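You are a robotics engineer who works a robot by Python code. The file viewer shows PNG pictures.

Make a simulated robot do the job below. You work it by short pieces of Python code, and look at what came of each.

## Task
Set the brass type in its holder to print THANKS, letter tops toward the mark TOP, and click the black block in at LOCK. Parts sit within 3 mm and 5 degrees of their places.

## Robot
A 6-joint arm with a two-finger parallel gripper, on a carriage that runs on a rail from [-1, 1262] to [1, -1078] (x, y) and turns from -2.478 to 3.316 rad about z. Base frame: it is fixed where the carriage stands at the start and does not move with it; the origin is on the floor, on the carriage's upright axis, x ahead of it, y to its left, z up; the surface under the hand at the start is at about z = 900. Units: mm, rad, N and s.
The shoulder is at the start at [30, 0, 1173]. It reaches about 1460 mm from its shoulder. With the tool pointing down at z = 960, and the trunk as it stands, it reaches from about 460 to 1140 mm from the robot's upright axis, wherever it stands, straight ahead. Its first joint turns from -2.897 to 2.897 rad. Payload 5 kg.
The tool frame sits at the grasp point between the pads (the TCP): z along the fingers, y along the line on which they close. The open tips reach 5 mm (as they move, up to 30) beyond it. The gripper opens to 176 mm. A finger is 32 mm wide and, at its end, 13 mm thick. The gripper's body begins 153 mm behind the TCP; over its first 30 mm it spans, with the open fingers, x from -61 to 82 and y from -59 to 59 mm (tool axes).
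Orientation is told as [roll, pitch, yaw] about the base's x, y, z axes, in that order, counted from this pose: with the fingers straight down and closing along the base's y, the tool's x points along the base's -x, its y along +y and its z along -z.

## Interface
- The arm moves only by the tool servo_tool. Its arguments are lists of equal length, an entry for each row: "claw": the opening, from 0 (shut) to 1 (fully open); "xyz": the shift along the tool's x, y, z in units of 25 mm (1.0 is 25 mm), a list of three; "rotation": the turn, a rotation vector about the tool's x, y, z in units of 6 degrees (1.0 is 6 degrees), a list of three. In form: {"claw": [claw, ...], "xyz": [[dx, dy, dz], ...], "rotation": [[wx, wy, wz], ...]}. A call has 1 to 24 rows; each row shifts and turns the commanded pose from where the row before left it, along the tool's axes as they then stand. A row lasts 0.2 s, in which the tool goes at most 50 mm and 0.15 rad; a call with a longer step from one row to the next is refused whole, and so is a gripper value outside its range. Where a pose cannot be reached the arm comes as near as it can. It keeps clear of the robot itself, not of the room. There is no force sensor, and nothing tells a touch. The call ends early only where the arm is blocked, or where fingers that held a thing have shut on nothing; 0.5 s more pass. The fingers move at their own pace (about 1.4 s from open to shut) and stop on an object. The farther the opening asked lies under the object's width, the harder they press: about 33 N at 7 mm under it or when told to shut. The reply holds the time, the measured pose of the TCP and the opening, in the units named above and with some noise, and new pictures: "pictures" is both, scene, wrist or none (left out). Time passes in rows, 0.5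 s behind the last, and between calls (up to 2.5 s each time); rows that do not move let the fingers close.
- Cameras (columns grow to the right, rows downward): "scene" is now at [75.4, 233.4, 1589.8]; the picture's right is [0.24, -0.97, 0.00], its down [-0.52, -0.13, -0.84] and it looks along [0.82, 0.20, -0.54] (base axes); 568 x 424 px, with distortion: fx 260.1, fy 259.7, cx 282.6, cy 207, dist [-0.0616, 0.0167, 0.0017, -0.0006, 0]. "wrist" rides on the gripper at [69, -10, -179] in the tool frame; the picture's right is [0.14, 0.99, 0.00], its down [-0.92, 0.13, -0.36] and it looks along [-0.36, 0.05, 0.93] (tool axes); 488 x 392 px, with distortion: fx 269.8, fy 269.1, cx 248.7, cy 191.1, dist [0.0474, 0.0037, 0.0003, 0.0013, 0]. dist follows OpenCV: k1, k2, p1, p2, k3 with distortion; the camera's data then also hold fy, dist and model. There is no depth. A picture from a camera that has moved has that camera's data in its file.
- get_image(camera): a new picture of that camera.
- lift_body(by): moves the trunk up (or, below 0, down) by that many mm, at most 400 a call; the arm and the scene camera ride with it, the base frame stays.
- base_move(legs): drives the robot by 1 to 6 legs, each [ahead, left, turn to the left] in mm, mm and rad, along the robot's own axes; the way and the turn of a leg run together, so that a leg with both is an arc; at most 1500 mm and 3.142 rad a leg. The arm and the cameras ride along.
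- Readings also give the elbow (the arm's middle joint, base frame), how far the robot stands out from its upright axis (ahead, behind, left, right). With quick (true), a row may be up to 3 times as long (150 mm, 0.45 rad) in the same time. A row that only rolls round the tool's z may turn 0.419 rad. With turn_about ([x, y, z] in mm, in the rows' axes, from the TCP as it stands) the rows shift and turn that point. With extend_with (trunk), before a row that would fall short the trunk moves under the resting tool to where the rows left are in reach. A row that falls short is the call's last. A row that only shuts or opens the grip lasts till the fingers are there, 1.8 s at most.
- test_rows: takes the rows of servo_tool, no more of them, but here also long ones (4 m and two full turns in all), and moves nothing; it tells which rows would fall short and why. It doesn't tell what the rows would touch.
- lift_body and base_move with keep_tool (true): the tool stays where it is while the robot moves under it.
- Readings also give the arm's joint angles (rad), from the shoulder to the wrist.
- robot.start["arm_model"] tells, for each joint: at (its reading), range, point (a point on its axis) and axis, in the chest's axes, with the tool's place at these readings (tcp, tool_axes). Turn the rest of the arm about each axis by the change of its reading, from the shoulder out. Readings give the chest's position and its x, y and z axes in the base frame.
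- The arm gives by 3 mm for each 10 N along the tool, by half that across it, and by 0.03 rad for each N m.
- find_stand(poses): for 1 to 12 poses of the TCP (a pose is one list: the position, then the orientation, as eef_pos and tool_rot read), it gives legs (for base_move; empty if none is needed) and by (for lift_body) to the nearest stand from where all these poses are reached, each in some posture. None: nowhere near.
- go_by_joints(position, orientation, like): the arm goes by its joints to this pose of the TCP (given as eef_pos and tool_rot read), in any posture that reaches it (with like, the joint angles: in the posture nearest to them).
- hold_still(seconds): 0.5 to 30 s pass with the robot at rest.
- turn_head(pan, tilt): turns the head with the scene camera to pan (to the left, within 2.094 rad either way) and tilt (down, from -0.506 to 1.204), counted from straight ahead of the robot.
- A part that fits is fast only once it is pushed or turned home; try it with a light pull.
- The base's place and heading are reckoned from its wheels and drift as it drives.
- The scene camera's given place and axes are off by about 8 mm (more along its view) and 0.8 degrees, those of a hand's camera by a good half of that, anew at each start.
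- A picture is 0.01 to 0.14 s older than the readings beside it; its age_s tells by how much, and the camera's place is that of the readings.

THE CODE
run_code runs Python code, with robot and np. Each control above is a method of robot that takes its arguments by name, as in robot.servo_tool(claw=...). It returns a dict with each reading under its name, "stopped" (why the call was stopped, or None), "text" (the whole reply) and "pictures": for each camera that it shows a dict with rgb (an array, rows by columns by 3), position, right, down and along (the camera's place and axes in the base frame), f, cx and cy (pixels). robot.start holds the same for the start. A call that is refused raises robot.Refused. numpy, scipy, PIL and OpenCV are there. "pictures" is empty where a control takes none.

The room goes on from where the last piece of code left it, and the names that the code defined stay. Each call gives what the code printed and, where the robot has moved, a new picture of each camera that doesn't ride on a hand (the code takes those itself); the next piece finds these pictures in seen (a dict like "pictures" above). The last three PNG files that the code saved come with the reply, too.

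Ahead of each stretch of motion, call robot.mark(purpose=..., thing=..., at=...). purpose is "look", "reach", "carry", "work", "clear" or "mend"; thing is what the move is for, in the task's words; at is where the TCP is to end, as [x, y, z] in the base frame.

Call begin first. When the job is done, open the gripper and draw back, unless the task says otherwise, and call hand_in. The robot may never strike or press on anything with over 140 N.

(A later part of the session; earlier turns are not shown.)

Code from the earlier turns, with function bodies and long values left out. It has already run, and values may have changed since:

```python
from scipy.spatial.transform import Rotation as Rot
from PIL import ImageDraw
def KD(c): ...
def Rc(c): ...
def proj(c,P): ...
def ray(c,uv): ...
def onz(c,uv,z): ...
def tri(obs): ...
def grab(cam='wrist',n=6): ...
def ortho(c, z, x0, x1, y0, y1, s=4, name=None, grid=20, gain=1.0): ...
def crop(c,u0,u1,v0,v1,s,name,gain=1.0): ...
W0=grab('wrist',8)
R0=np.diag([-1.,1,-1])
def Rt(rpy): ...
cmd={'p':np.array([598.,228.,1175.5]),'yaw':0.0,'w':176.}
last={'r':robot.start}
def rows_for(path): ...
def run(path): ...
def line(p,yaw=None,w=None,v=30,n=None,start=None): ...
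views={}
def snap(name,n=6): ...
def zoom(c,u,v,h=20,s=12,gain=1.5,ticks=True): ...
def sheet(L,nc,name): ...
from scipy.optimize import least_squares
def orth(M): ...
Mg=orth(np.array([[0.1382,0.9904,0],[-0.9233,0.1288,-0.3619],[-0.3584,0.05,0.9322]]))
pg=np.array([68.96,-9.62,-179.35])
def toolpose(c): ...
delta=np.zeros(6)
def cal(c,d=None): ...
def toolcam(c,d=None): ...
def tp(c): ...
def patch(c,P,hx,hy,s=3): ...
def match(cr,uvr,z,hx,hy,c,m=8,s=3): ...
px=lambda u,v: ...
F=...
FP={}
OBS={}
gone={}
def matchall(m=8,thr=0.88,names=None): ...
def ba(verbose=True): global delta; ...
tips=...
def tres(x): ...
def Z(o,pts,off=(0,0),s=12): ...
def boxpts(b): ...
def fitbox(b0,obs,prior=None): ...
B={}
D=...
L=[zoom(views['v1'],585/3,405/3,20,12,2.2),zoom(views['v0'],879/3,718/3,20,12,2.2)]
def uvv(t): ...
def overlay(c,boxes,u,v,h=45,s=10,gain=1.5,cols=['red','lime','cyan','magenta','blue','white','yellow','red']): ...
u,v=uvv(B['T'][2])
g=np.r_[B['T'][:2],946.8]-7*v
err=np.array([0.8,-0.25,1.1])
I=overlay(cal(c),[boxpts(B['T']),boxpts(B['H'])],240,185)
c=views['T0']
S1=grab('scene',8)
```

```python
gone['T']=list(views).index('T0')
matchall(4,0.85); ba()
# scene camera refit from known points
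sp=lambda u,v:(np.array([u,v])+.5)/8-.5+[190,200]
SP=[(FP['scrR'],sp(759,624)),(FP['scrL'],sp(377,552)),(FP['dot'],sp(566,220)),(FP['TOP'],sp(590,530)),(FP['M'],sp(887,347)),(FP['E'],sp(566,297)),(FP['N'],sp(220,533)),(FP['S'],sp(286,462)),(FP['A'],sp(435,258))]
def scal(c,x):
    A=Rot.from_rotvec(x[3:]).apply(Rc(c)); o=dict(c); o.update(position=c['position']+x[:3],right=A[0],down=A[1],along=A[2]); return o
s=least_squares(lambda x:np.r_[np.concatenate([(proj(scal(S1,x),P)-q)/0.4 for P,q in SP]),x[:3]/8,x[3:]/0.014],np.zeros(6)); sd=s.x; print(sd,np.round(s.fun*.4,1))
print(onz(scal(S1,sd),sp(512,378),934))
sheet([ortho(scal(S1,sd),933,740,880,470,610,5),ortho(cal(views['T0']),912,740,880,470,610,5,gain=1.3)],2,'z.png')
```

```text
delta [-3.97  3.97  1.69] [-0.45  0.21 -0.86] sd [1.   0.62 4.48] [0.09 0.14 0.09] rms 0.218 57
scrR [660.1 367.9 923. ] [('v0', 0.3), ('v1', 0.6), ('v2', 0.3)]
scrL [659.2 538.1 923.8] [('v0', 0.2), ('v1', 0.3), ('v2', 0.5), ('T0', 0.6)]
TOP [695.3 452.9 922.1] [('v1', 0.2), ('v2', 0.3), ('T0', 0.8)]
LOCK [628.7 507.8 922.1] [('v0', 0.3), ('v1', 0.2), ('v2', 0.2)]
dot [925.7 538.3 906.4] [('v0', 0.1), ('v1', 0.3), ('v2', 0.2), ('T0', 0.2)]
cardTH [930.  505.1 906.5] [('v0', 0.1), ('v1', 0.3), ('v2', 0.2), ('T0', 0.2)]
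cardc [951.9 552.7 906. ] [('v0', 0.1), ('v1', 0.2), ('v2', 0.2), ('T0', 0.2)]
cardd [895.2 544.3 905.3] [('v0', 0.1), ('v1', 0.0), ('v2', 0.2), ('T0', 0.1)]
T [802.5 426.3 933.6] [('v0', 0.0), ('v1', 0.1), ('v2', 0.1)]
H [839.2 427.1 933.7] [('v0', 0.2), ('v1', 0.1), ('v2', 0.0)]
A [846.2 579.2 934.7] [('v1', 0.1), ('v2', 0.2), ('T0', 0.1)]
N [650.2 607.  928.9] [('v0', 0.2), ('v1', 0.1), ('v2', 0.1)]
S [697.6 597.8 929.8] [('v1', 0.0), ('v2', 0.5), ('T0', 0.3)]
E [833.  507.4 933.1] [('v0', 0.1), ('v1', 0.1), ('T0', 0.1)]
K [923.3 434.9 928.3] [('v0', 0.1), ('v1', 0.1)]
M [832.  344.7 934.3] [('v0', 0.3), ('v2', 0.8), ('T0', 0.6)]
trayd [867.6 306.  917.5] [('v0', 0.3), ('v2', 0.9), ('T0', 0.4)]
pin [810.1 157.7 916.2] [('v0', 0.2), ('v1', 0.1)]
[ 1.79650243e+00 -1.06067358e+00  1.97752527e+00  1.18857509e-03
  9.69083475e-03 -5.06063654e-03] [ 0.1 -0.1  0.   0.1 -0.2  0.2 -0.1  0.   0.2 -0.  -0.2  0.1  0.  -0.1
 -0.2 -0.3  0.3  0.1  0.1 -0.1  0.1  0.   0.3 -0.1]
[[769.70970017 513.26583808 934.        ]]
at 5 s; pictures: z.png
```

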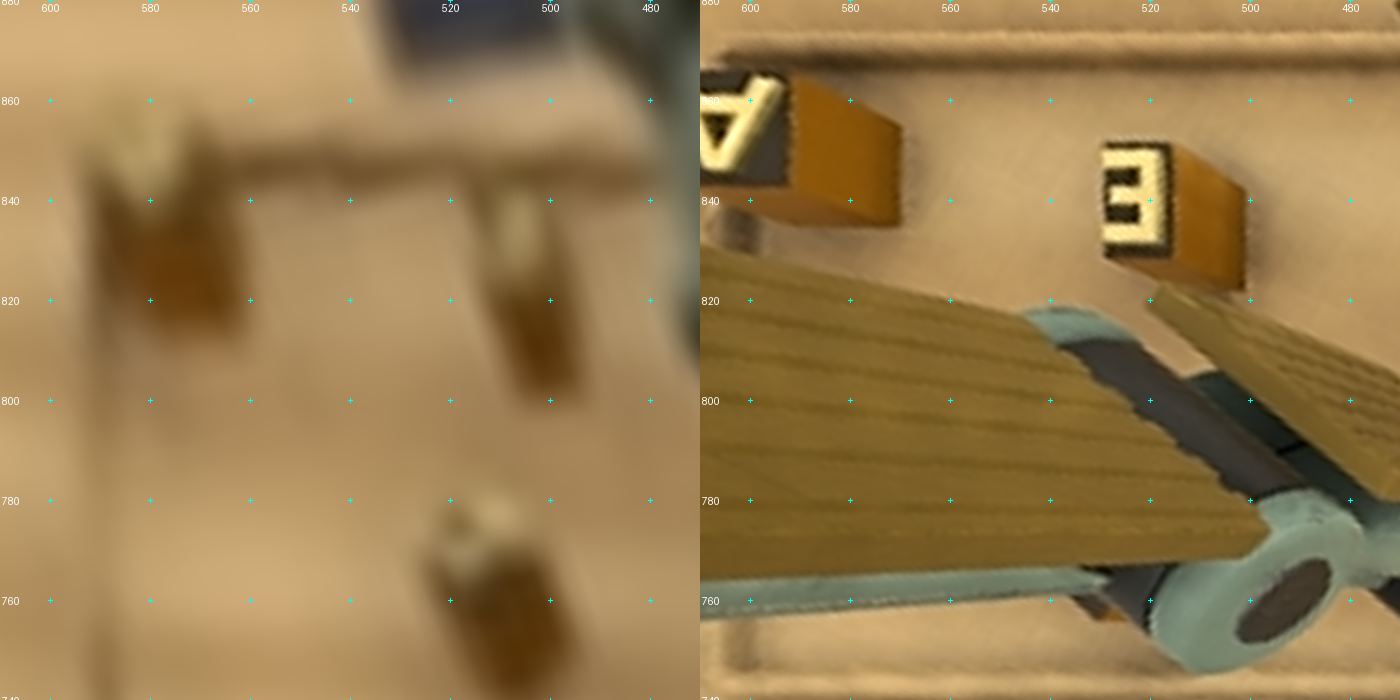

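```python
c=grab(); print(tp(c),tp(views['T0']),np.abs(c['rgb']-views['T0']['rgb']).mean(),robot.get_image(camera='wrist')['text'])
def arc(p,yaw=None,w=None,up=30,down=0,v=30,n=None,wdelay=0.0):
    # smooth Bezier: leaves straight up, arrives straight down
    p0,y0,w0=cmd['p'].copy(),cmd['yaw'],cmd['w']; p=np.array(p,float); yaw=y0 if yaw is None else yaw; w=w0 if w is None else w
    from math import comb
    ez=np.array([0,0,1.]); C=[np.r_[p0,0],np.r_[p0+ez*up*.6,0],np.r_[p0+ez*up,0],np.r_[p+ez*down,1],np.r_[p,1]]
    t=np.linspace(0,1,400); Q=sum(comb(4,i)*(t**i*(1-t)**(4-i))[:,None]*C[i] for i in range(5))
    ds=np.maximum(np.linalg.norm(np.diff(Q[:,:3],axis=0),axis=1)/v,np.abs(np.diff(Q[:,3])*(yaw-y0))/8.2); L=np.r_[0,np.cumsum(ds)]
    n=n or int(np.ceil(L[-1]+2.0)); sp_=np.minimum(1,np.minimum(np.arange(1,n+1),np.arange(n,0,-1))/3); k=np.cumsum(sp_)/sp_.sum()*L[-1]
    Qk=np.stack([np.interp(k,L,Q[:,i]) for i in range(4)],1)
    return [(q[:3],y0+(yaw-y0)*q[3],w if q[3]>=wdelay else w0) for q in Qk]
robot.mark(purpose='reach',thing='brass type T',at=[770,513,947])
P=arc([769,512,978],52,40,up=45,down=8,wdelay=0.05); print(np.round([np.r_[p,y,w] for p,y,w in P],1))
r=run(P)
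c=snap('T1'); print(tp(c)); crop(c,0,488,0,392,3,'w.png',1.3)
I=zoom(c,245,175,35,12); print(I.info); I.save('z.png')
```

```text
(array([795.93, 420.62, 947.96]), array([ 2.000e-02, -0.000e+00,  5.058e+01])) (array([795.93, 420.62, 947.96]), array([ 2.000e-02, -0.000e+00,  5.058e+01])) 3.6443262 taken
[[795.2 421.2 955.6  50.6  31. ]
 [792.8 429.4 972.9  50.8  40. ]
 [785.1 456.1 982.6  51.2  40. ]
 [776.9 484.6 983.9  51.6  40. ]
 [771.4 503.6 981.8  51.9  40. ]
 [769.  512.  978.   52.   40. ]]
cmd [769. 512. 978.] 52.0 40 | meas [768.8, 513.7, 979.1] [-0.34  0.23 51.74] 40.2 t 7.1
(array([769.4 , 512.56, 979.42]), array([-0.29,  0.07, 51.85]))
{'o': (210, 140, 12)}
at 7 s; pictures: scene, w.png, z.png
```

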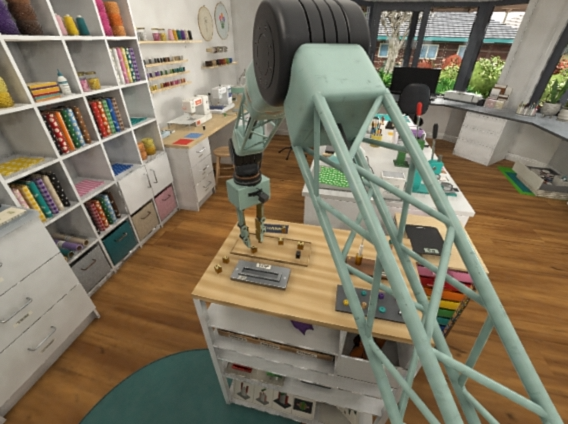

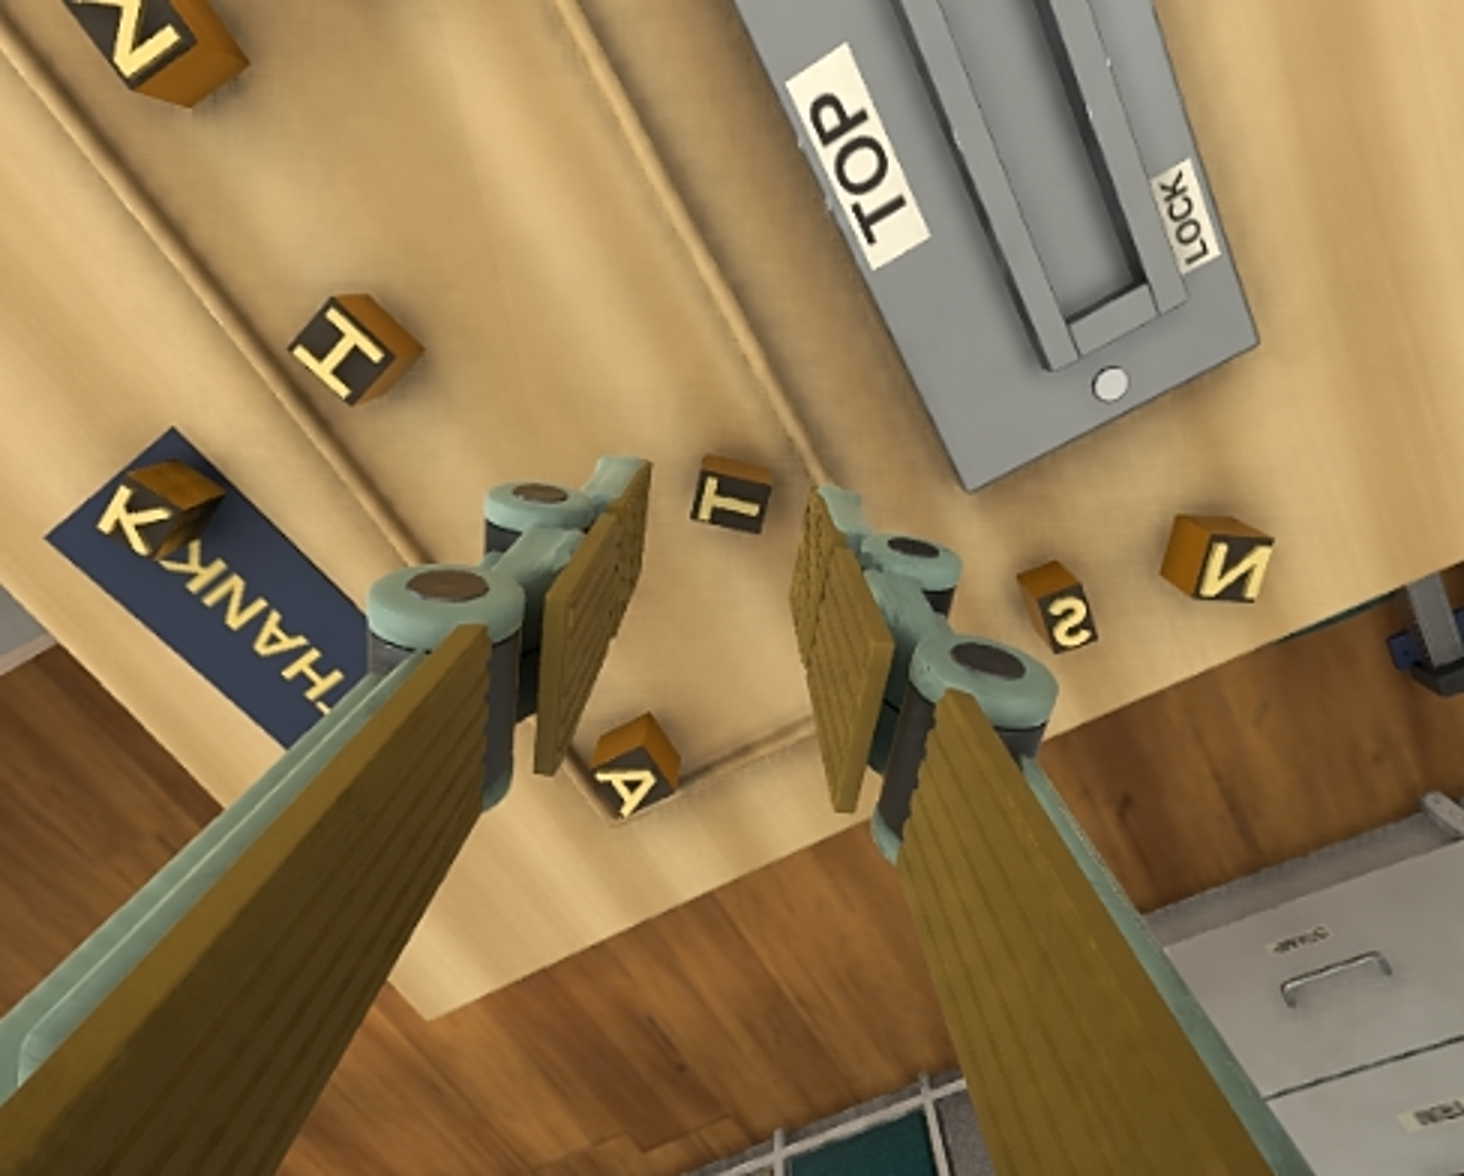

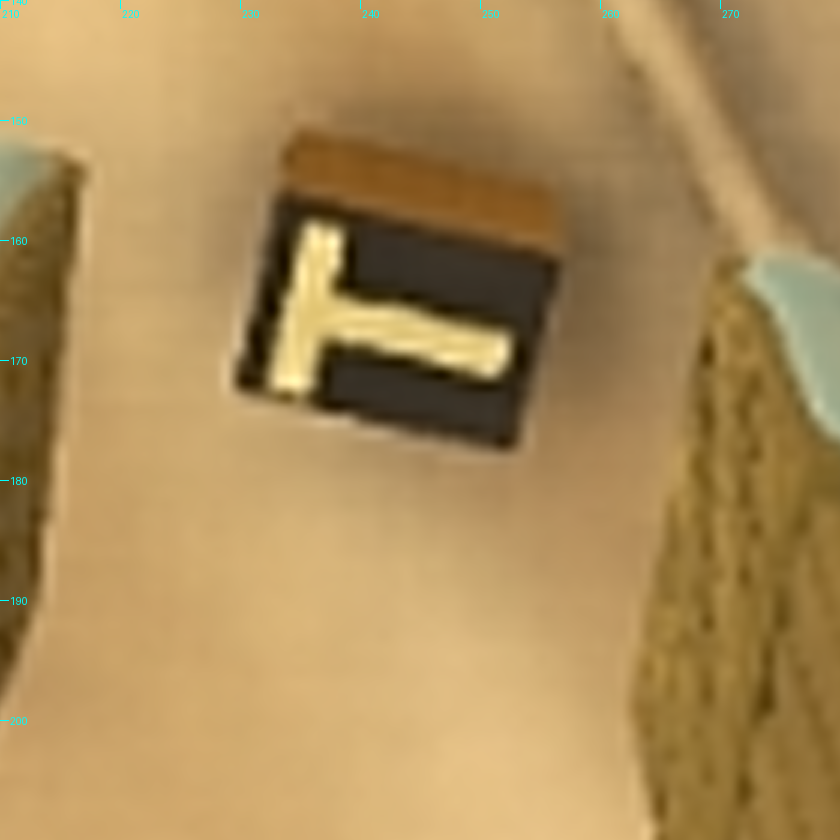

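```python
def cal(c,d=None,e=None):
    d=delta if d is None else d; e=c.get('e',np.zeros(6)) if e is None else e
    p,R=toolpose(c); p=p+e[:3]; R=Rot.from_rotvec(e[3:]).as_matrix()@R
    M=Rot.from_rotvec(d[3:]).as_matrix()@Mg.T; A=(R@M).T
    o=dict(c); o.update(position=p+R@(pg+d[:3]),right=A[0],down=A[1],along=A[2],tp=p,tR=R); return o
TZ=np.array([-2,19,23,16,0.5])
def ba(verbose=True,sp_=0.4,sr=0.001):
    global delta,TZ
    names=[f for f in F if sum(1 for o in OBS if o[0]==f)>=2]; ob=[o for o in OBS if o[0] in names]; vs=[k for k in views if any(o[1]==k for o in ob)]; nv=len(vs)
    ob=[o for k in vs for o in ob if o[1]==k]; idx={k:[names.index(o[0]) for o in ob if o[1]==k] for k in vs}; UV=np.array([OBS[o] for o in ob])
    def res(x):
        E=x[11:11+6*nv].reshape(-1,6); P=x[11+6*nv:].reshape(-1,3); tc=toolcam(W0,x[:6]); o=[]
        for (k,(w,uv)),z in zip(tips.items(),x[6:9]):
            h=x[9]; w=w+x[10]; o.append((proj(tc,[[h,-w/2,z],[-h,-w/2,z],[h,w/2,z],[-h,w/2,z]])-np.array(uv)).ravel()/0.4)
        q=np.concatenate([proj(cal(views[k],x[:6],e),P[idx[k]]) for k,e in zip(vs,E)])
        return np.r_[((q-UV)/0.15).ravel(),np.concatenate(o),(x[9]-16)/.3,x[10]/.5,x[:2]/4,x[2]/0.01,x[3:6]/0.008,(E/[sp_,sp_,sp_,sr,sr,sr]).ravel()]
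    x0=np.r_[delta*[1,1,0,1,1,1],TZ,np.concatenate([views[k].get('e',np.zeros(6)) for k in vs]),np.concatenate([FP[f] for f in names])]
    s=least_squares(res,x0,loss='soft_l1',f_scale=1.5,x_scale='jac',max_nfev=25)
    delta=s.x[:6]; TZ=s.x[6:11]; C=np.sqrt(np.diag(np.linalg.inv(s.jac.T@s.jac)))
    for k,e in zip(vs,s.x[11:11+6*nv].reshape(-1,6)): views[k]['e']=e
    for f,p in zip(names,s.x[11+6*nv:].reshape(-1,3)): FP[f]=p
    e=s.fun[:2*len(ob)].reshape(-1,2)*0.15
    print('delta',np.round(delta[:3],2),np.round(np.degrees(delta[3:]),2),'sd',np.round(C[:3],2),np.round(np.degrees(C[3:6]),2),'tips',TZ.round(1),'rms',np.sqrt((e**2).mean()).round(3),len(ob))
    if verbose:
        for k in vs: print(k,np.round(views[k]['e'][:3],2),np.round(np.degrees(views[k]['e'][3:]),2))
        for f in names: print(f,np.round(FP[f],1),[(k,round(float(np.linalg.norm(e[i])),1)) for i,(g,k) in enumerate(ob) if g==f])
matchall(4,0.85); ba(False); matchall(4,0.87); ba()
D['T']=([770,513,-42,20.4,15,911,932],[('T1',Z((210,140),[(278,187),(563,253),(518,453),(232,392)]),Z((210,140),[(290,127),(556,187)]))])
D['blk']=([783,345,0,20,16,911,932],[('v2',Z((202,60),[(1240,52),(1377,266),(1133,435),(998,235)],(960,0)),[]),('v1',Z((175,115),[(195,115),(337,205),(233,386),(90,295)]),Z((175,115),[(237,88),(372,177)]))])
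for k,(b,o) in D.items():
    B[k],e=fitbox(b,o,[.01,.01,.01,.01,.01,1,1] if k in 'KT' else None); print(k,np.round(B[k],1).tolist(),round(e,2))
c=views['T1']
sheet([ortho(cal(c),FP[f][2],FP[f][0]-16,FP[f][0]+16,FP[f][1]-16,FP[f][1]+16,14,grid=0,gain=1.3) for f in 'HANKS'],3,'z.png')
```

```text
delta [-3.04  5.27  0.  ] [-0.16  0.19 -0.86] sd [0.39 0.36 0.01] [0.09 0.09 0.07] tips [-2.5 18.8 22.7 15.8  0.5] rms 0.046 65
delta [-3.    5.25  0.  ] [-0.16  0.18 -0.86] sd [0.39 0.36 0.01] [0.09 0.09 0.07] tips [-2.5 18.8 22.7 15.8  0.5] rms 0.046 64
v0 [0.2  0.18 0.07] [ 0.03 -0.03  0.01]
v1 [-0.32 -0.59  0.18] [-0.02  0.01  0.01]
v2 [-0.18 -0.32 -0.21] [-0.    0.02  0.13]
T0 [-0.12  0.32 -0.96] [-0.01  0.02 -0.05]
T1 [0.5  0.26 0.75] [-0.01 -0.03 -0.03]
scrR [659.5 366.7 924.6] [('v0', 0.1), ('v1', 0.1), ('v2', 0.1)]
scrL [658.4 537.3 924.3] [('v0', 0.1), ('v1', 0.1), ('v2', 0.1), ('T0', 0.0), ('T1', 0.1)]
TOP [694.6 451.9 923.2] [('v1', 0.1), ('v2', 0.0), ('T0', 0.1), ('T1', 0.1)]
LOCK [628.  506.3 923.3] [('v1', 0.1), ('v2', 0.0), ('T1', 0.1)]
dot [924.5 537.3 908.2] [('v0', 0.0), ('v1', 0.1), ('v2', 0.0), ('T0', 0.1)]
cardTH [929.  504.3 908.1] [('v0', 0.0), ('v1', 0.0), ('v2', 0.0), ('T0', 0.0)]
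cardc [950.7 551.7 907.7] [('v0', 0.0), ('v1', 0.0), ('v2', 0.0), ('T0', 0.0)]
cardd [893.8 542.9 907.4] [('v0', 0.1), ('v1', 0.1), ('v2', 0.1), ('T0', 0.1)]
T [801.4 425.2 935.8] [('v0', 0.0), ('v1', 0.0), ('v2', 0.0)]
H [838.2 426.1 935.8] [('v0', 0.1), ('v1', 0.0), ('v2', 0.0), ('T1', 0.0)]
A [844.8 577.6 936.6] [('v1', 0.1), ('v2', 0.1), ('T0', 0.0), ('T1', 0.1)]
N [649.3 605.5 929.8] [('v0', 0.0), ('v1', 0.0), ('v2', 0.0), ('T1', 0.1)]
S [696.7 596.9 930.2] [('v1', 0.1), ('v2', 0.0), ('T0', 0.1), ('T1', 0.0)]
E [831.4 505.8 935.8] [('v0', 0.1), ('v1', 0.0), ('T0', 0.0)]
K [922.  433.8 930.8] [('v0', 0.0), ('v1', 0.0), ('T1', 0.0)]
M [831.2 344.4 935.7] [('v0', 0.1), ('v2', 0.1), ('T0', 0.1)]
trayd [867.  305.5 918.4] [('v0', 0.1), ('v2', 0.0), ('T0', 0.0)]
pin [808.7 157.4 920.7] [('v0', 0.0), ('v1', 0.0)]
T [768.2, 512.7, -42.2, 21.3, 15.6, 911.0, 931.9] 0.12
H [838.3, 425.6, 103.7, 20.5, 19.9, 913.5, 933.1] 0.1
A [843.9, 579.9, 179.1, 20.6, 21.0, 913.1, 933.6] 0.25
N [648.1, 605.9, 56.3, 20.4, 18.4, 906.9, 927.6] 0.15
S [696.5, 598.0, 83.6, 20.3, 13.6, 906.4, 927.6] 0.17
K [923.3, 434.2, 23.0, 19.2, 16.7, 903.6, 927.3] 0.5
slot [655.2, 451.9, 0.2, 21.2, 124.8, 923.5, 932.2] 0.29
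wall [655.4, 451.8, 0.2, 37.0, 143.9, 923.9, 932.1] 0.22
blk [779.2, 344.7, 0.4, 20.6, 15.7, 913.5, 933.6] 0.25
at 7 s; pictures: z.png
```

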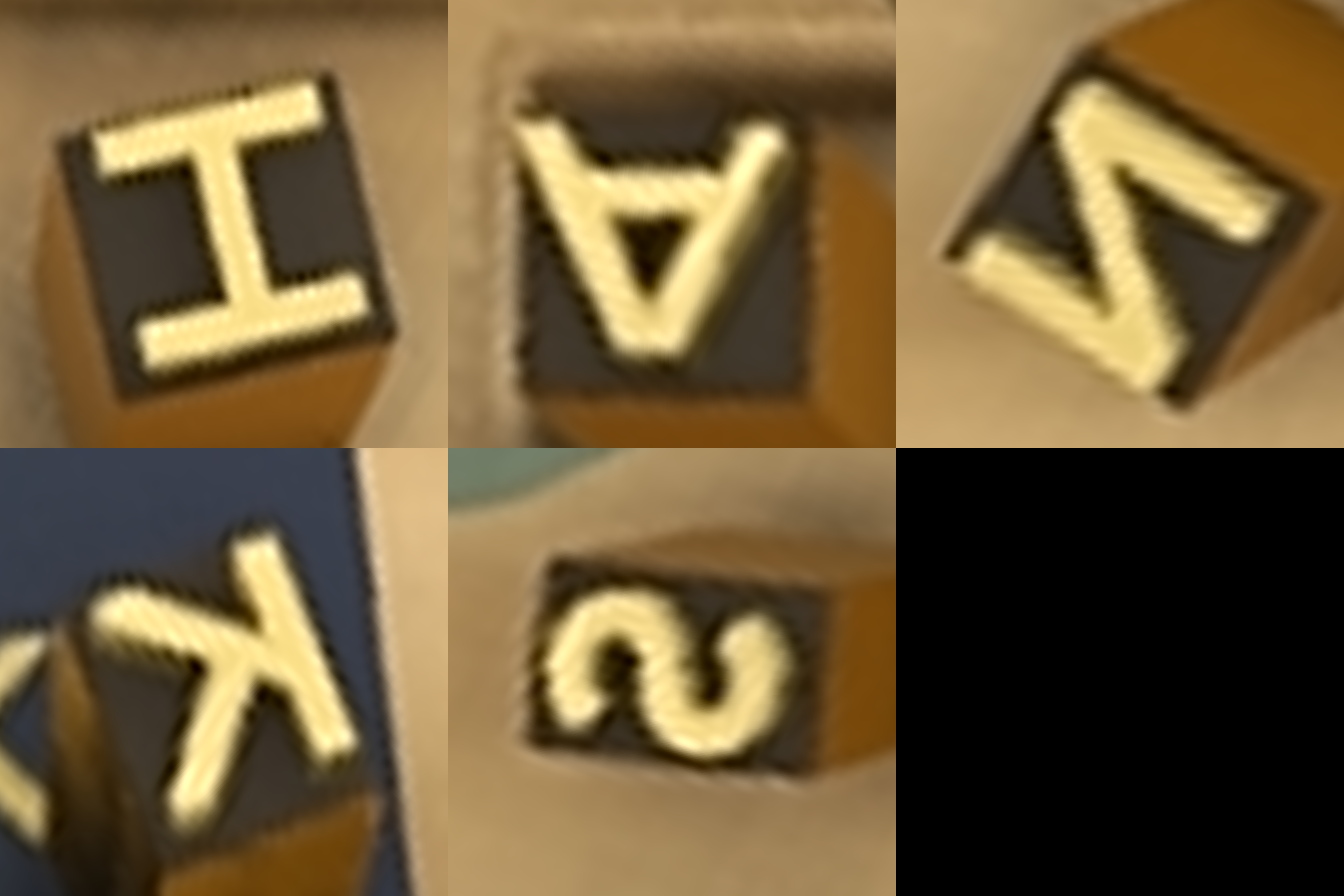

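```python
B['T'],e=fitbox([770,513,-42,20.4,15,913.2,933.4],D['T'][1],[.01,.01,.01,.01,.01,3,3]); print(B['T'].round(1))
err=np.array([0.7,0.1,1.3])
g=np.r_[B['T'][:2],948.2]
r=run(line(g-err,B['T'][2]+90,34,v=15))
c=snap('T2'); print(tp(c),g)
I=overlay(cal(c),[boxpts(B['T'])],240,185); print(I.info); I.save('z.png')
```

```text
[768.  512.3 -42.2  21.1  15.5 913.2 933.4]
cmd [767.3 512.2 946.9] 47.8 34 | meas [769.3, 512.4, 947.2] [-0.06  0.23 47.73] 33.8 t 8.2
(array([768.3 , 511.01, 947.15]), array([-0.13,  0.15, 47.78])) [767.97606893 512.28243542 948.2       ]
{'o': (195, 140, 10)}
at 8 s; pictures: scene, z.png
```

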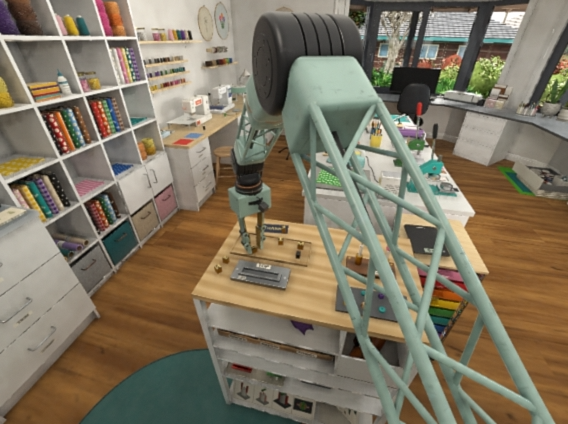

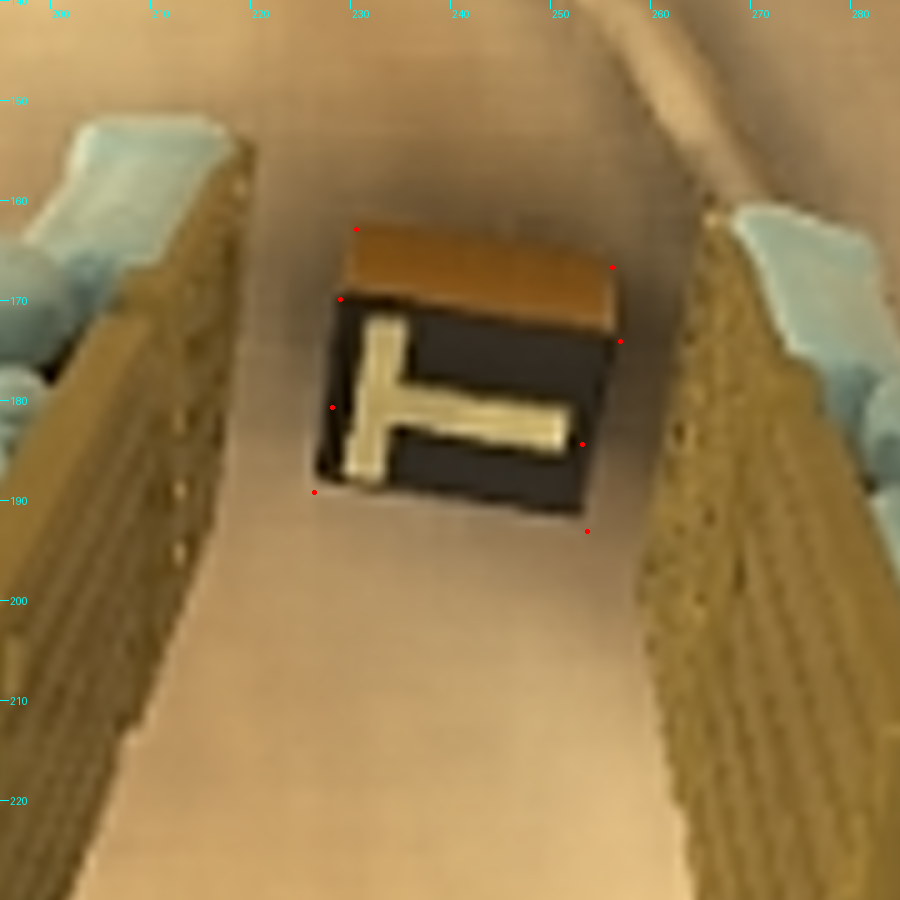

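```python
r=run([(cmd['p'].copy(),cmd['yaw'],12.5)])
c=snap('T3'); print(tp(c)); I1=zoom(c,240,180,35,10)
if 15<r['width']<22:
    robot.mark(purpose='carry',thing='brass type T',at=[655,398,957])
    P=arc([654.6,399,970],90.2,up=62,down=22,v=28); print(np.round([np.r_[p,y,w] for p,y,w in P],1))
    r=run(P); c=snap('T4'); print(tp(c)); crop(c,0,488,0,392,3,'w.png',1.3)
    sheet([I1,overlay(cal(c),[boxpts(B['slot'])],240,180,35,10)],2,'z.png')
```

```text
cmd [767.3 512.2 946.9] 47.8 12.5 | meas [769.2, 512.4, 947.5] [-0.06  0.23 47.73] 20.5 t 9.3
(array([768.17, 510.99, 947.37]), array([-0.11,  0.14, 47.79]))
[[767.2 512.1 956.1  47.9  12.5]
 [763.8 508.7 973.7  49.1  12.5]
 [747.8 492.6 988.4  55.1  12.5]
 [728.6 473.3 992.5  62.4  12.5]
 [709.1 453.7 992.3  69.7  12.5]
 [689.7 434.2 989.4  77.   12.5]
 [670.6 415.1 983.7  84.2  12.5]
 [658.6 403.  976.8  88.7  12.5]
 [654.6 399.  970.   90.2  12.5]]
cmd [654.6 399.  970. ] 90.2 12.5 | meas [654.5, 398.2, 969.4] [ 0.29  0.   90.24] 20.5 t 11.6
(array([654.71, 396.49, 970.87]), array([1.500e-01, 1.000e-02, 9.024e+01]))
at 12 s; pictures: scene, w.png, z.png
```

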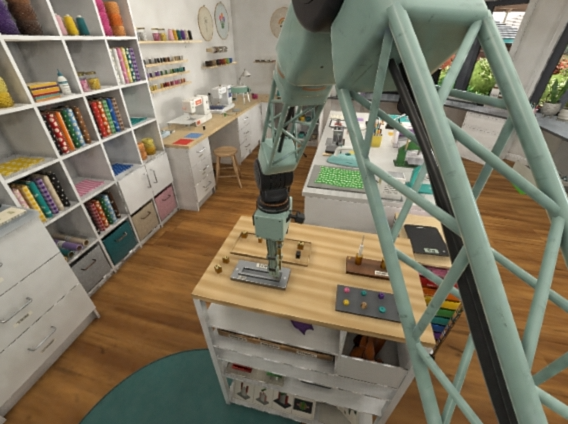

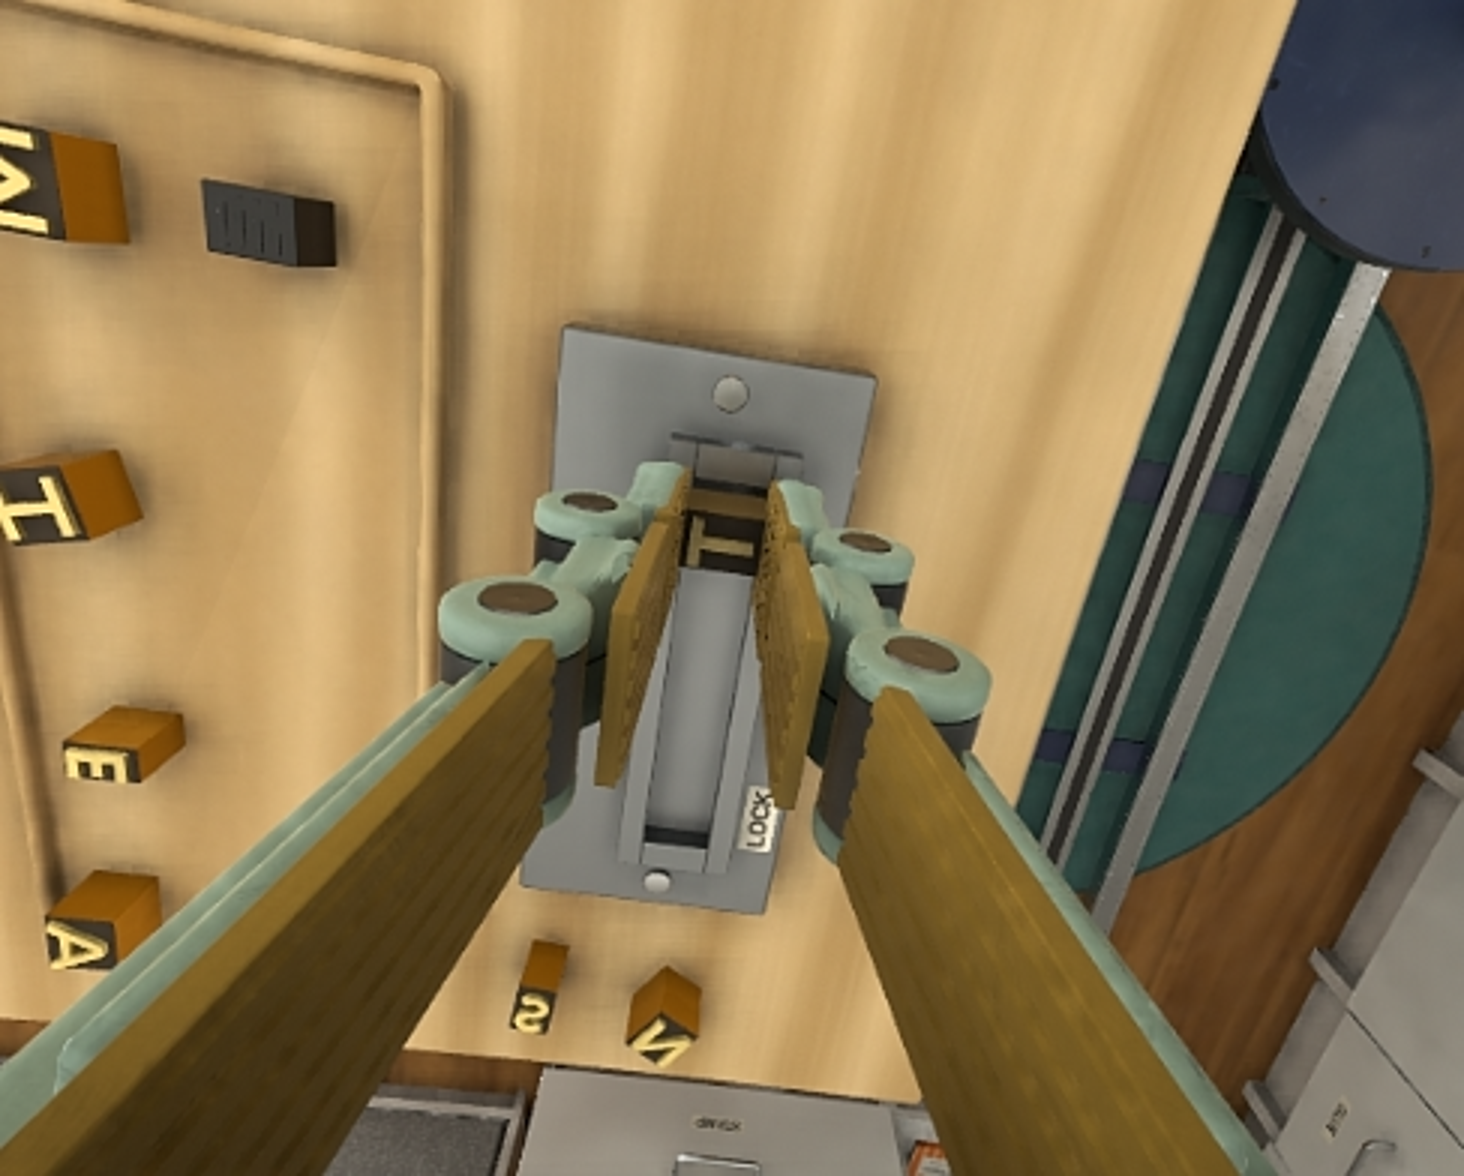

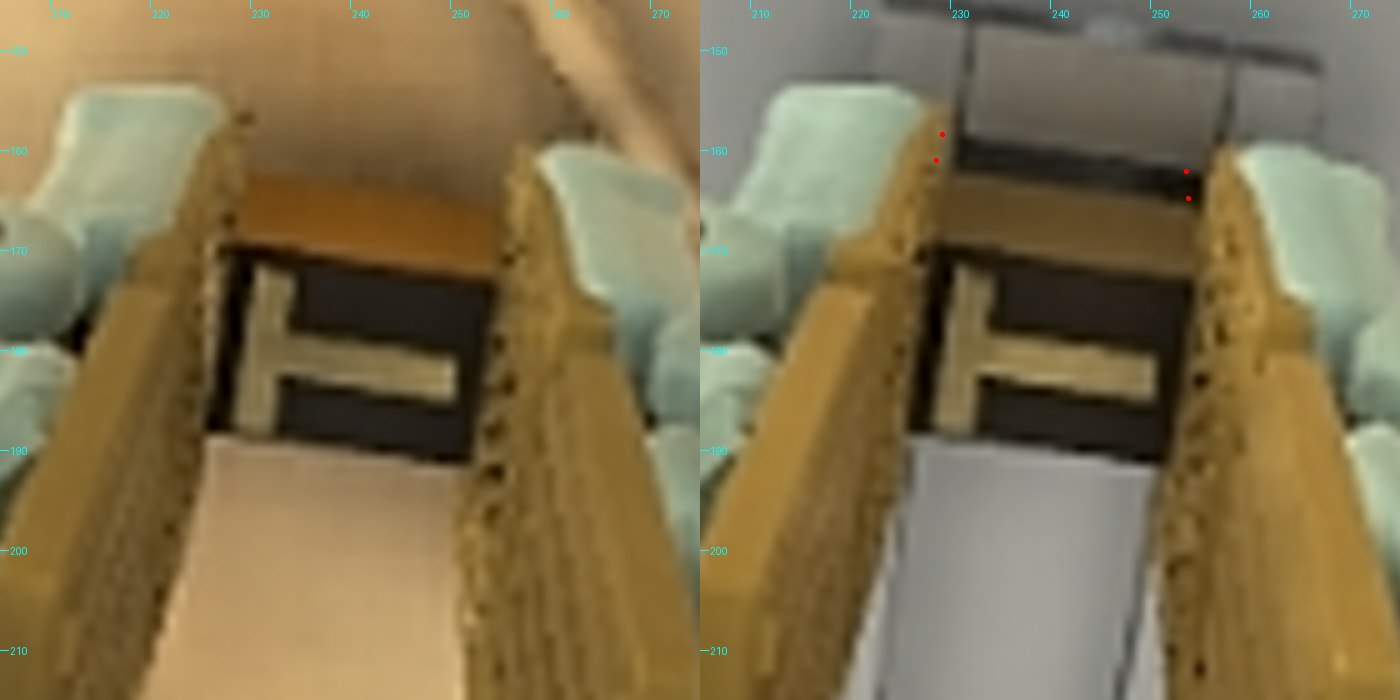

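```python
def upd(names,verbose=False):
    matchall(5,0.86,names); ba(False,0.8,0.0015); matchall(3,0.88,names); ba(verbose,0.8,0.0015)
    for k in names:
        c=cal(views[k]); print(k,'n',sum(o[1]==k for o in OBS),'true',c['tp'].round(2),np.degrees(Rot.from_matrix(c['tR']@R0).as_euler('xyz')).round(2),'true-cmd',(c['tp']-c['cmd'][0]).round(2))
upd(list(views),True)
for k,(b,o) in D.items():
    if k in 'KT': continue
    B[k],e=fitbox(b,o); print(k,np.round(B[k],1).tolist(),round(e,2))
c=cal(views['T4'])
a=ortho(c,B['slot'][6],630,680,360,550,7,grid=10,gain=1.6)
b=ortho(c,B['slot'][6],635,675,375,425,14,grid=5,gain=1.8); b2=ortho(c,936,635,675,375,425,14,grid=5,gain=1.8)
a.save('o.png'); sheet([b,b2],2,'z.png')
```

```text
delta [-3.19  5.68  0.  ] [-0.05  0.24 -0.83] sd [0.39 0.38 0.01] [0.09 0.09 0.08] tips [-2.4 19.  22.9 15.8  0.5] rms 0.047 88
delta [-3.2   5.69  0.  ] [-0.05  0.25 -0.83] sd [0.39 0.38 0.01] [0.09 0.09 0.08] tips [-2.4 19.  22.9 15.8  0.5] rms 0.054 87
v0 [-0.01  0.03  0.32] [ 0.01 -0.08  0.03]
v1 [-0.45 -0.84 -0.06] [-0.05  0.02  0.02]
v2 [-0.23 -0.74 -0.75] [-0.01  0.07  0.14]
T0 [-0.2  -0.18 -1.57] [-0.04  0.06 -0.05]
T1 [0.33 0.01 0.12] [-0.05 -0.05 -0.05]
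T2 [-0.12  0.18  1.03] [0.05 0.02 0.  ]
T3 [0.01 0.31 0.58] [ 0.04  0.01 -0.05]
T4 [ 0.77  1.67 -0.08] [ 0.01 -0.05  0.02]
scrR [659.3 366.2 923.8] [('v0', 0.1), ('v1', 0.1), ('v2', 0.0)]
scrL [658.2 537.1 923. ] [('v0', 0.1), ('v1', 0.1), ('v2', 0.1), ('T0', 0.1), ('T1', 0.2), ('T2', 0.0), ('T3', 0.1), ('T4', 0.1)]
TOP [694.3 451.5 922. ] [('v1', 0.0), ('v2', 0.0), ('T0', 0.0), ('T1', 0.1), ('T2', 0.0), ('T3', 0.0)]
LOCK [627.6 506.2 921.9] [('v1', 0.0), ('v2', 0.1), ('T1', 0.1), ('T2', 0.0), ('T3', 0.1)]
dot [924.6 536.8 907. ] [('v0', 0.0), ('v1', 0.1), ('v2', 0.0), ('T0', 0.1)]
cardTH [928.8 503.6 907.3] [('v0', 0.0), ('v1', 0.0), ('v2', 0.1), ('T0', 0.0), ('T3', 0.1)]
cardc [950.8 551.3 906.5] [('v0', 0.1), ('v1', 0.0), ('v2', 0.0), ('T0', 0.0)]
cardd [893.8 542.5 906.1] [('v0', 0.1), ('v1', 0.1), ('v2', 0.1), ('T0', 0.1)]
T [801.4 424.7 935. ] [('v0', 0.0), ('v1', 0.0), ('v2', 0.0)]
H [838.1 425.6 935. ] [('v0', 0.1), ('v1', 0.1), ('v2', 0.0), ('T1', 0.0), ('T2', 0.0), ('T3', 0.0), ('T4', 0.0)]
A [844.9 577.5 935. ] [('v1', 0.1), ('v2', 0.1), ('T0', 0.0), ('T1', 0.1), ('T2', 0.0), ('T3', 0.0), ('T4', 0.0)]
N [649.  605.4 928.4] [('v0', 0.1), ('v1', 0.1), ('v2', 0.1), ('T1', 0.1), ('T2', 0.1), ('T3', 0.4), ('T4', 0.1)]
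S [696.6 596.8 928.7] [('v1', 0.1), ('v2', 0.0), ('T0', 0.1), ('T1', 0.0), ('T2', 0.1), ('T3', 0.0), ('T4', 0.0)]
E [831.2 505.  935.1] [('v0', 0.1), ('v1', 0.1), ('T0', 0.0), ('T4', 0.1)]
K [921.9 433.2 930.3] [('v0', 0.1), ('v1', 0.1), ('T1', 0.1), ('T2', 0.0), ('T3', 0.1)]
M [831.1 343.8 935. ] [('v0', 0.0), ('v2', 0.1), ('T0', 0.1)]
trayd [867.  304.9 917.8] [('v0', 0.1), ('v2', 0.0), ('T0', 0.0)]
pin [808.4 156.6 920.8] [('v0', 0.0), ('v1', 0.0)]
v0 n 14 true [ 598.85  227.25 1177.17] [ 0.01 -0.08  0.03] true-cmd [ 0.85 -0.75  1.67]
v1 n 17 true [ 760.57  398.9  1060.29] [ 0.07  0.3  25.04] true-cmd [ 0.57 -1.1   0.29]
v2 n 15 true [ 803.56  413.02 1000.59] [-1.000e-02  3.900e-01  4.827e+01] true-cmd [ 0.56 -0.98  0.59]
T0 n 11 true [795.73 420.44 946.38] [4.000e-02 6.000e-02 5.053e+01] true-cmd [ 0.45 -0.42  0.68]
T1 n 8 true [769.73 512.56 979.54] [-0.36  0.08 51.81] true-cmd [0.73 0.56 1.54]
T2 n 8 true [768.19 511.19 948.18] [-0.09  0.13 47.78] true-cmd [ 0.91 -0.99  1.28]
T3 n 9 true [768.18 511.3  947.94] [-0.08  0.11 47.74] true-cmd [ 0.91 -0.88  1.04]
T4 n 6 true [655.48 398.16 970.79] [ 1.000e-01 -1.000e-02  9.026e+01] true-cmd [ 0.88 -0.84  0.79]
H [838.2, 425.1, 103.8, 20.5, 19.9, 912.8, 932.5] 0.1
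A [843.9, 579.5, 179.1, 20.6, 21.0, 911.8, 932.3] 0.25
N [647.9, 605.8, 56.2, 20.4, 18.4, 905.4, 926.1] 0.16
S [696.3, 597.9, 83.6, 20.3, 13.6, 904.9, 926.2] 0.17
slot [654.9, 451.5, 0.1, 21.3, 124.9, 922.3, 931.0] 0.29
wall [655.1, 451.4, 0.1, 37.1, 144.1, 922.7, 931.0] 0.22
blk [779.1, 344.1, 0.4, 20.6, 15.7, 913.0, 932.9] 0.26
at 12 s; pictures: o.png, z.png
```

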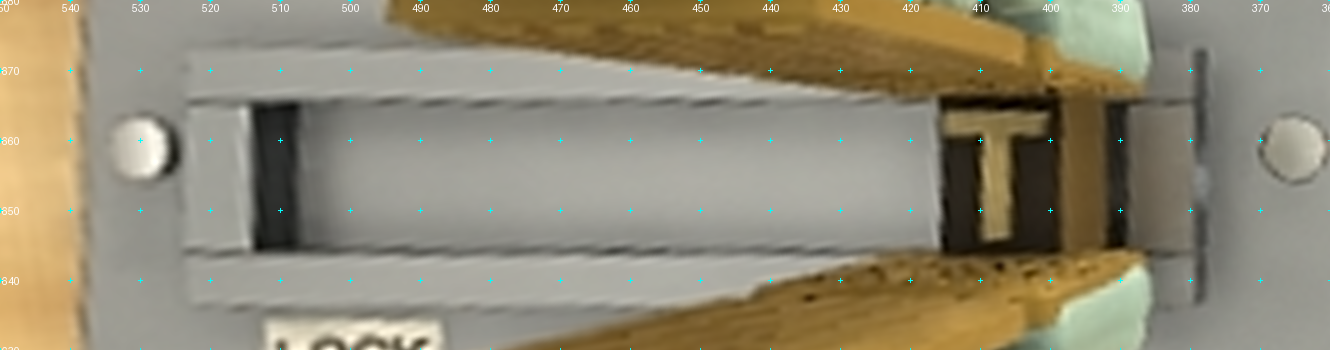

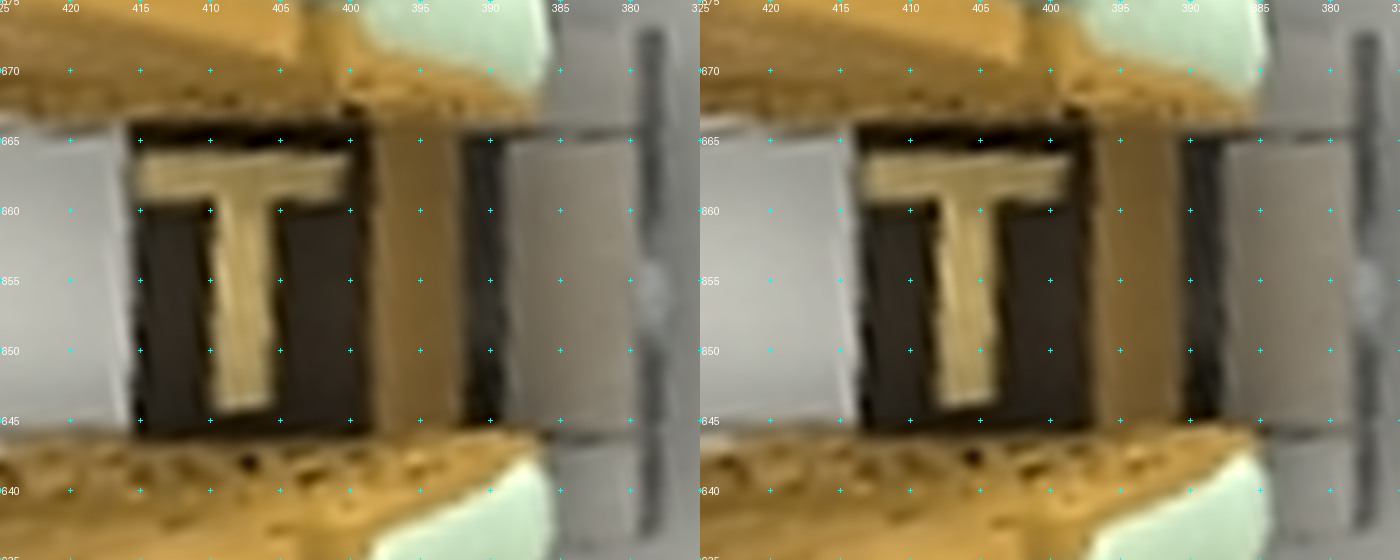

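```python
err=np.array([0.85,-0.85,0.8])
def pts(L,yaw=None,w=None): return [(np.array(p,float),cmd['yaw'] if yaw is None else yaw,cmd['w'] if w is None else w) for p in L]
r=run(pts([(653.95,398.6,968.5),(653.95,398.5,965.5),(653.95,398.5,962),(653.95,398.2,958.5),(653.95,397.8,956.4)],90.1))
c=snap('T5'); upd(['T5']); c=cal(c)
sheet([zoom(views['T4'],240,180,35,10,1.8),zoom(c,240,180,35,10,1.8)],2,'z.png')
```

```text
cmd [654.  397.8 956.4] 90.1 12.5 | meas [655.0, 397.9, 957.7] [-6.000e-02  0.000e+00  9.024e+01] 20.5 t 12.9
delta [-3.2  5.9  0. ] [-0.    0.26 -0.8 ] sd [0.38 0.37 0.01] [0.09 0.09 0.08] tips [-2.3 19.2 23.1 15.9  0.6] rms 0.055 93
delta [-3.17  5.9   0.  ] [-0.    0.26 -0.8 ] sd [0.38 0.37 0.01] [0.09 0.09 0.08] tips [-2.3 19.2 23.1 15.9  0.6] rms 0.056 93
T5 n 6 true [654.3  397.43 958.82] [-1.200e-01  3.000e-02  9.018e+01] true-cmd [ 0.35 -0.37  2.42]
at 13 s; pictures: scene, z.png
```

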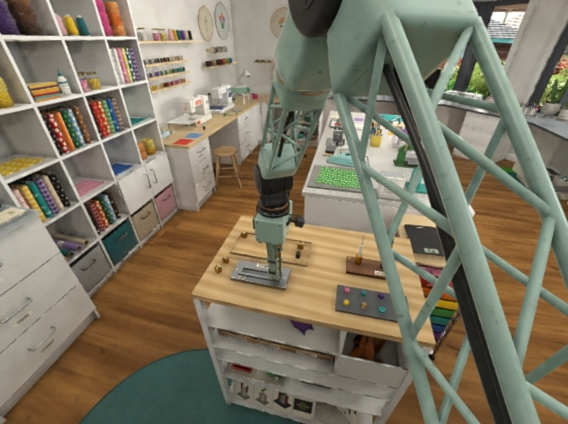

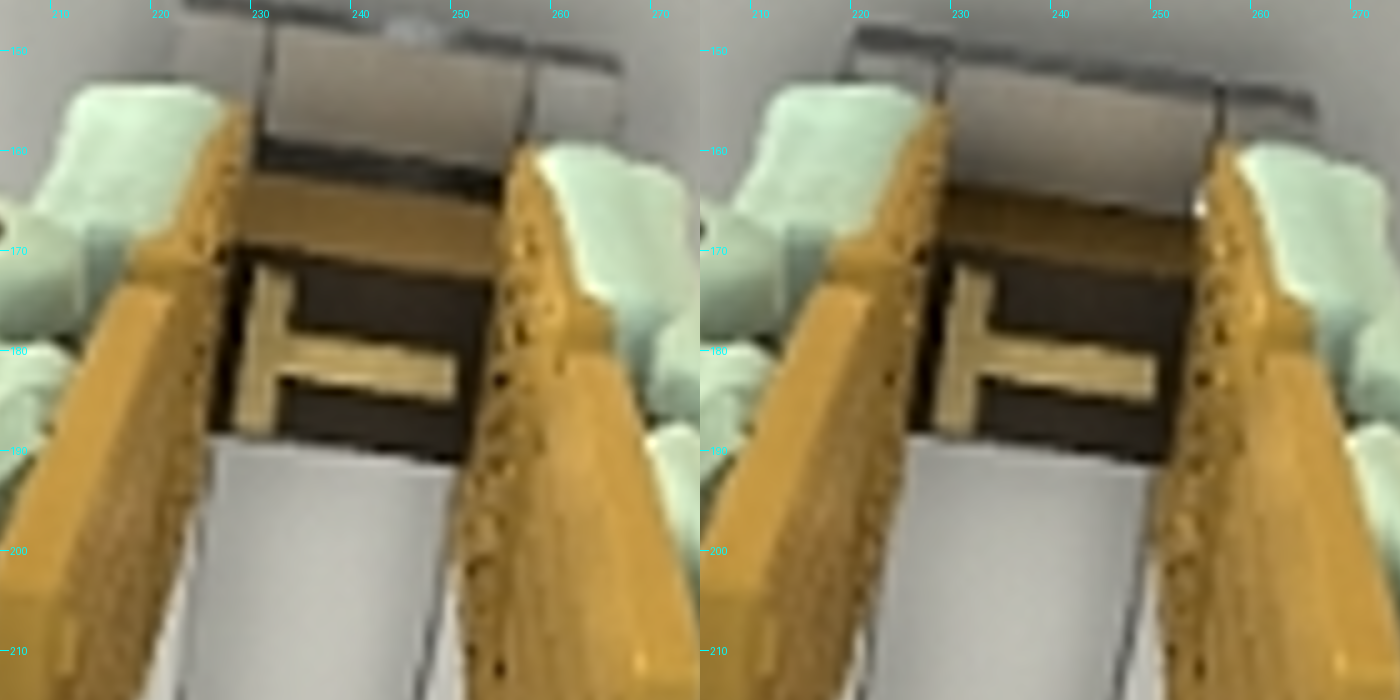

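```python
def release(w=32,up=15):
    p=cmd['p'].copy()
    return [(p,cmd['yaw'],w),(p+[0,0,up/3],cmd['yaw'],w),(p+[0,0,up],cmd['yaw'],w)]
def chain(P,f,*a,**k):
    old=dict(cmd); cmd.update(p=np.array(P[-1][0],float),yaw=P[-1][1],w=P[-1][2])
    try: return P+f(*a,**k)
    finally: cmd.update(old)
u,v=uvv(-76.2); gH=np.r_[B['H'][:2],948.0]+7.3*v
robot.mark(purpose='clear',thing='brass type T',at=[655,397,958])
run([(cmd['p'].copy(),cmd['yaw'],34)])
robot.mark(purpose='reach',thing='brass type H',at=gH.round().tolist())
P=arc(gH-err+[0,0,24],13.8,34,up=55,down=20,v=35); print(np.round([np.r_[p,y,w] for p,y,w in P],1))
r=run(P); c=snap('H0'); upd(['H0']); c=cal(c); crop(c,0,488,0,392,3,'w.png',1.3)
B['H'],e=fitbox(*D['H']); print(B['H'].round(1))
sheet([overlay(c,[boxpts(B['H'])],240,170,35,10),ortho(c,944.5,630,680,375,425,14,grid=5,gain=1.5)],2,'z.png')
```

```text
cmd [654.  397.8 956.4] 90.1 34 | meas [653.6, 399.4, 957.5] [-0.17  0.   90.24] 34.0 t 13.4
[[654.5 397.9 967.8  89.9  34. ]
 [665.1 399.5 984.6  85.6  34. ]
 [685.1 402.7 992.   77.6  34. ]
 [705.1 405.8 994.5  69.6  34. ]
 [725.1 408.9 995.   61.6  34. ]
 [745.  412.1 994.4  53.6  34. ]
 [765.  415.2 992.8  45.6  34. ]
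 [785.  418.3 990.4  37.6  34. ]
 [805.  421.5 987.   29.6  34. ]
 [825.  424.6 982.3  21.6  34. ]
 [838.3 426.7 977.3  16.2  34. ]
 [844.4 427.7 971.2  13.8  34. ]]
cmd [844.4 427.7 971.2] 13.8 34 | meas [845.3, 429.0, 970.8] [ 0.    0.17 13.64] 34.0 t 16.3
delta [-3.15  5.92  0.  ] [ 0.01  0.24 -0.81] sd [0.36 0.35 0.01] [0.08 0.08 0.08] tips [-2.3 19.1 23.  15.9  0.6] rms 0.057 99
delta [-3.15  5.92  0.  ] [ 0.01  0.24 -0.81] sd [0.36 0.35 0.01] [0.08 0.08 0.08] tips [-2.3 19.1 23.  15.9  0.6] rms 0.057 99
H0 n 6 true [845.31 428.49 972.45] [-0.04  0.26 13.8 ] true-cmd [0.88 0.83 1.25]
[838.  425.1 103.7  20.5  19.8 913.  932.6]
at 16 s; pictures: scene, w.png, z.png
```

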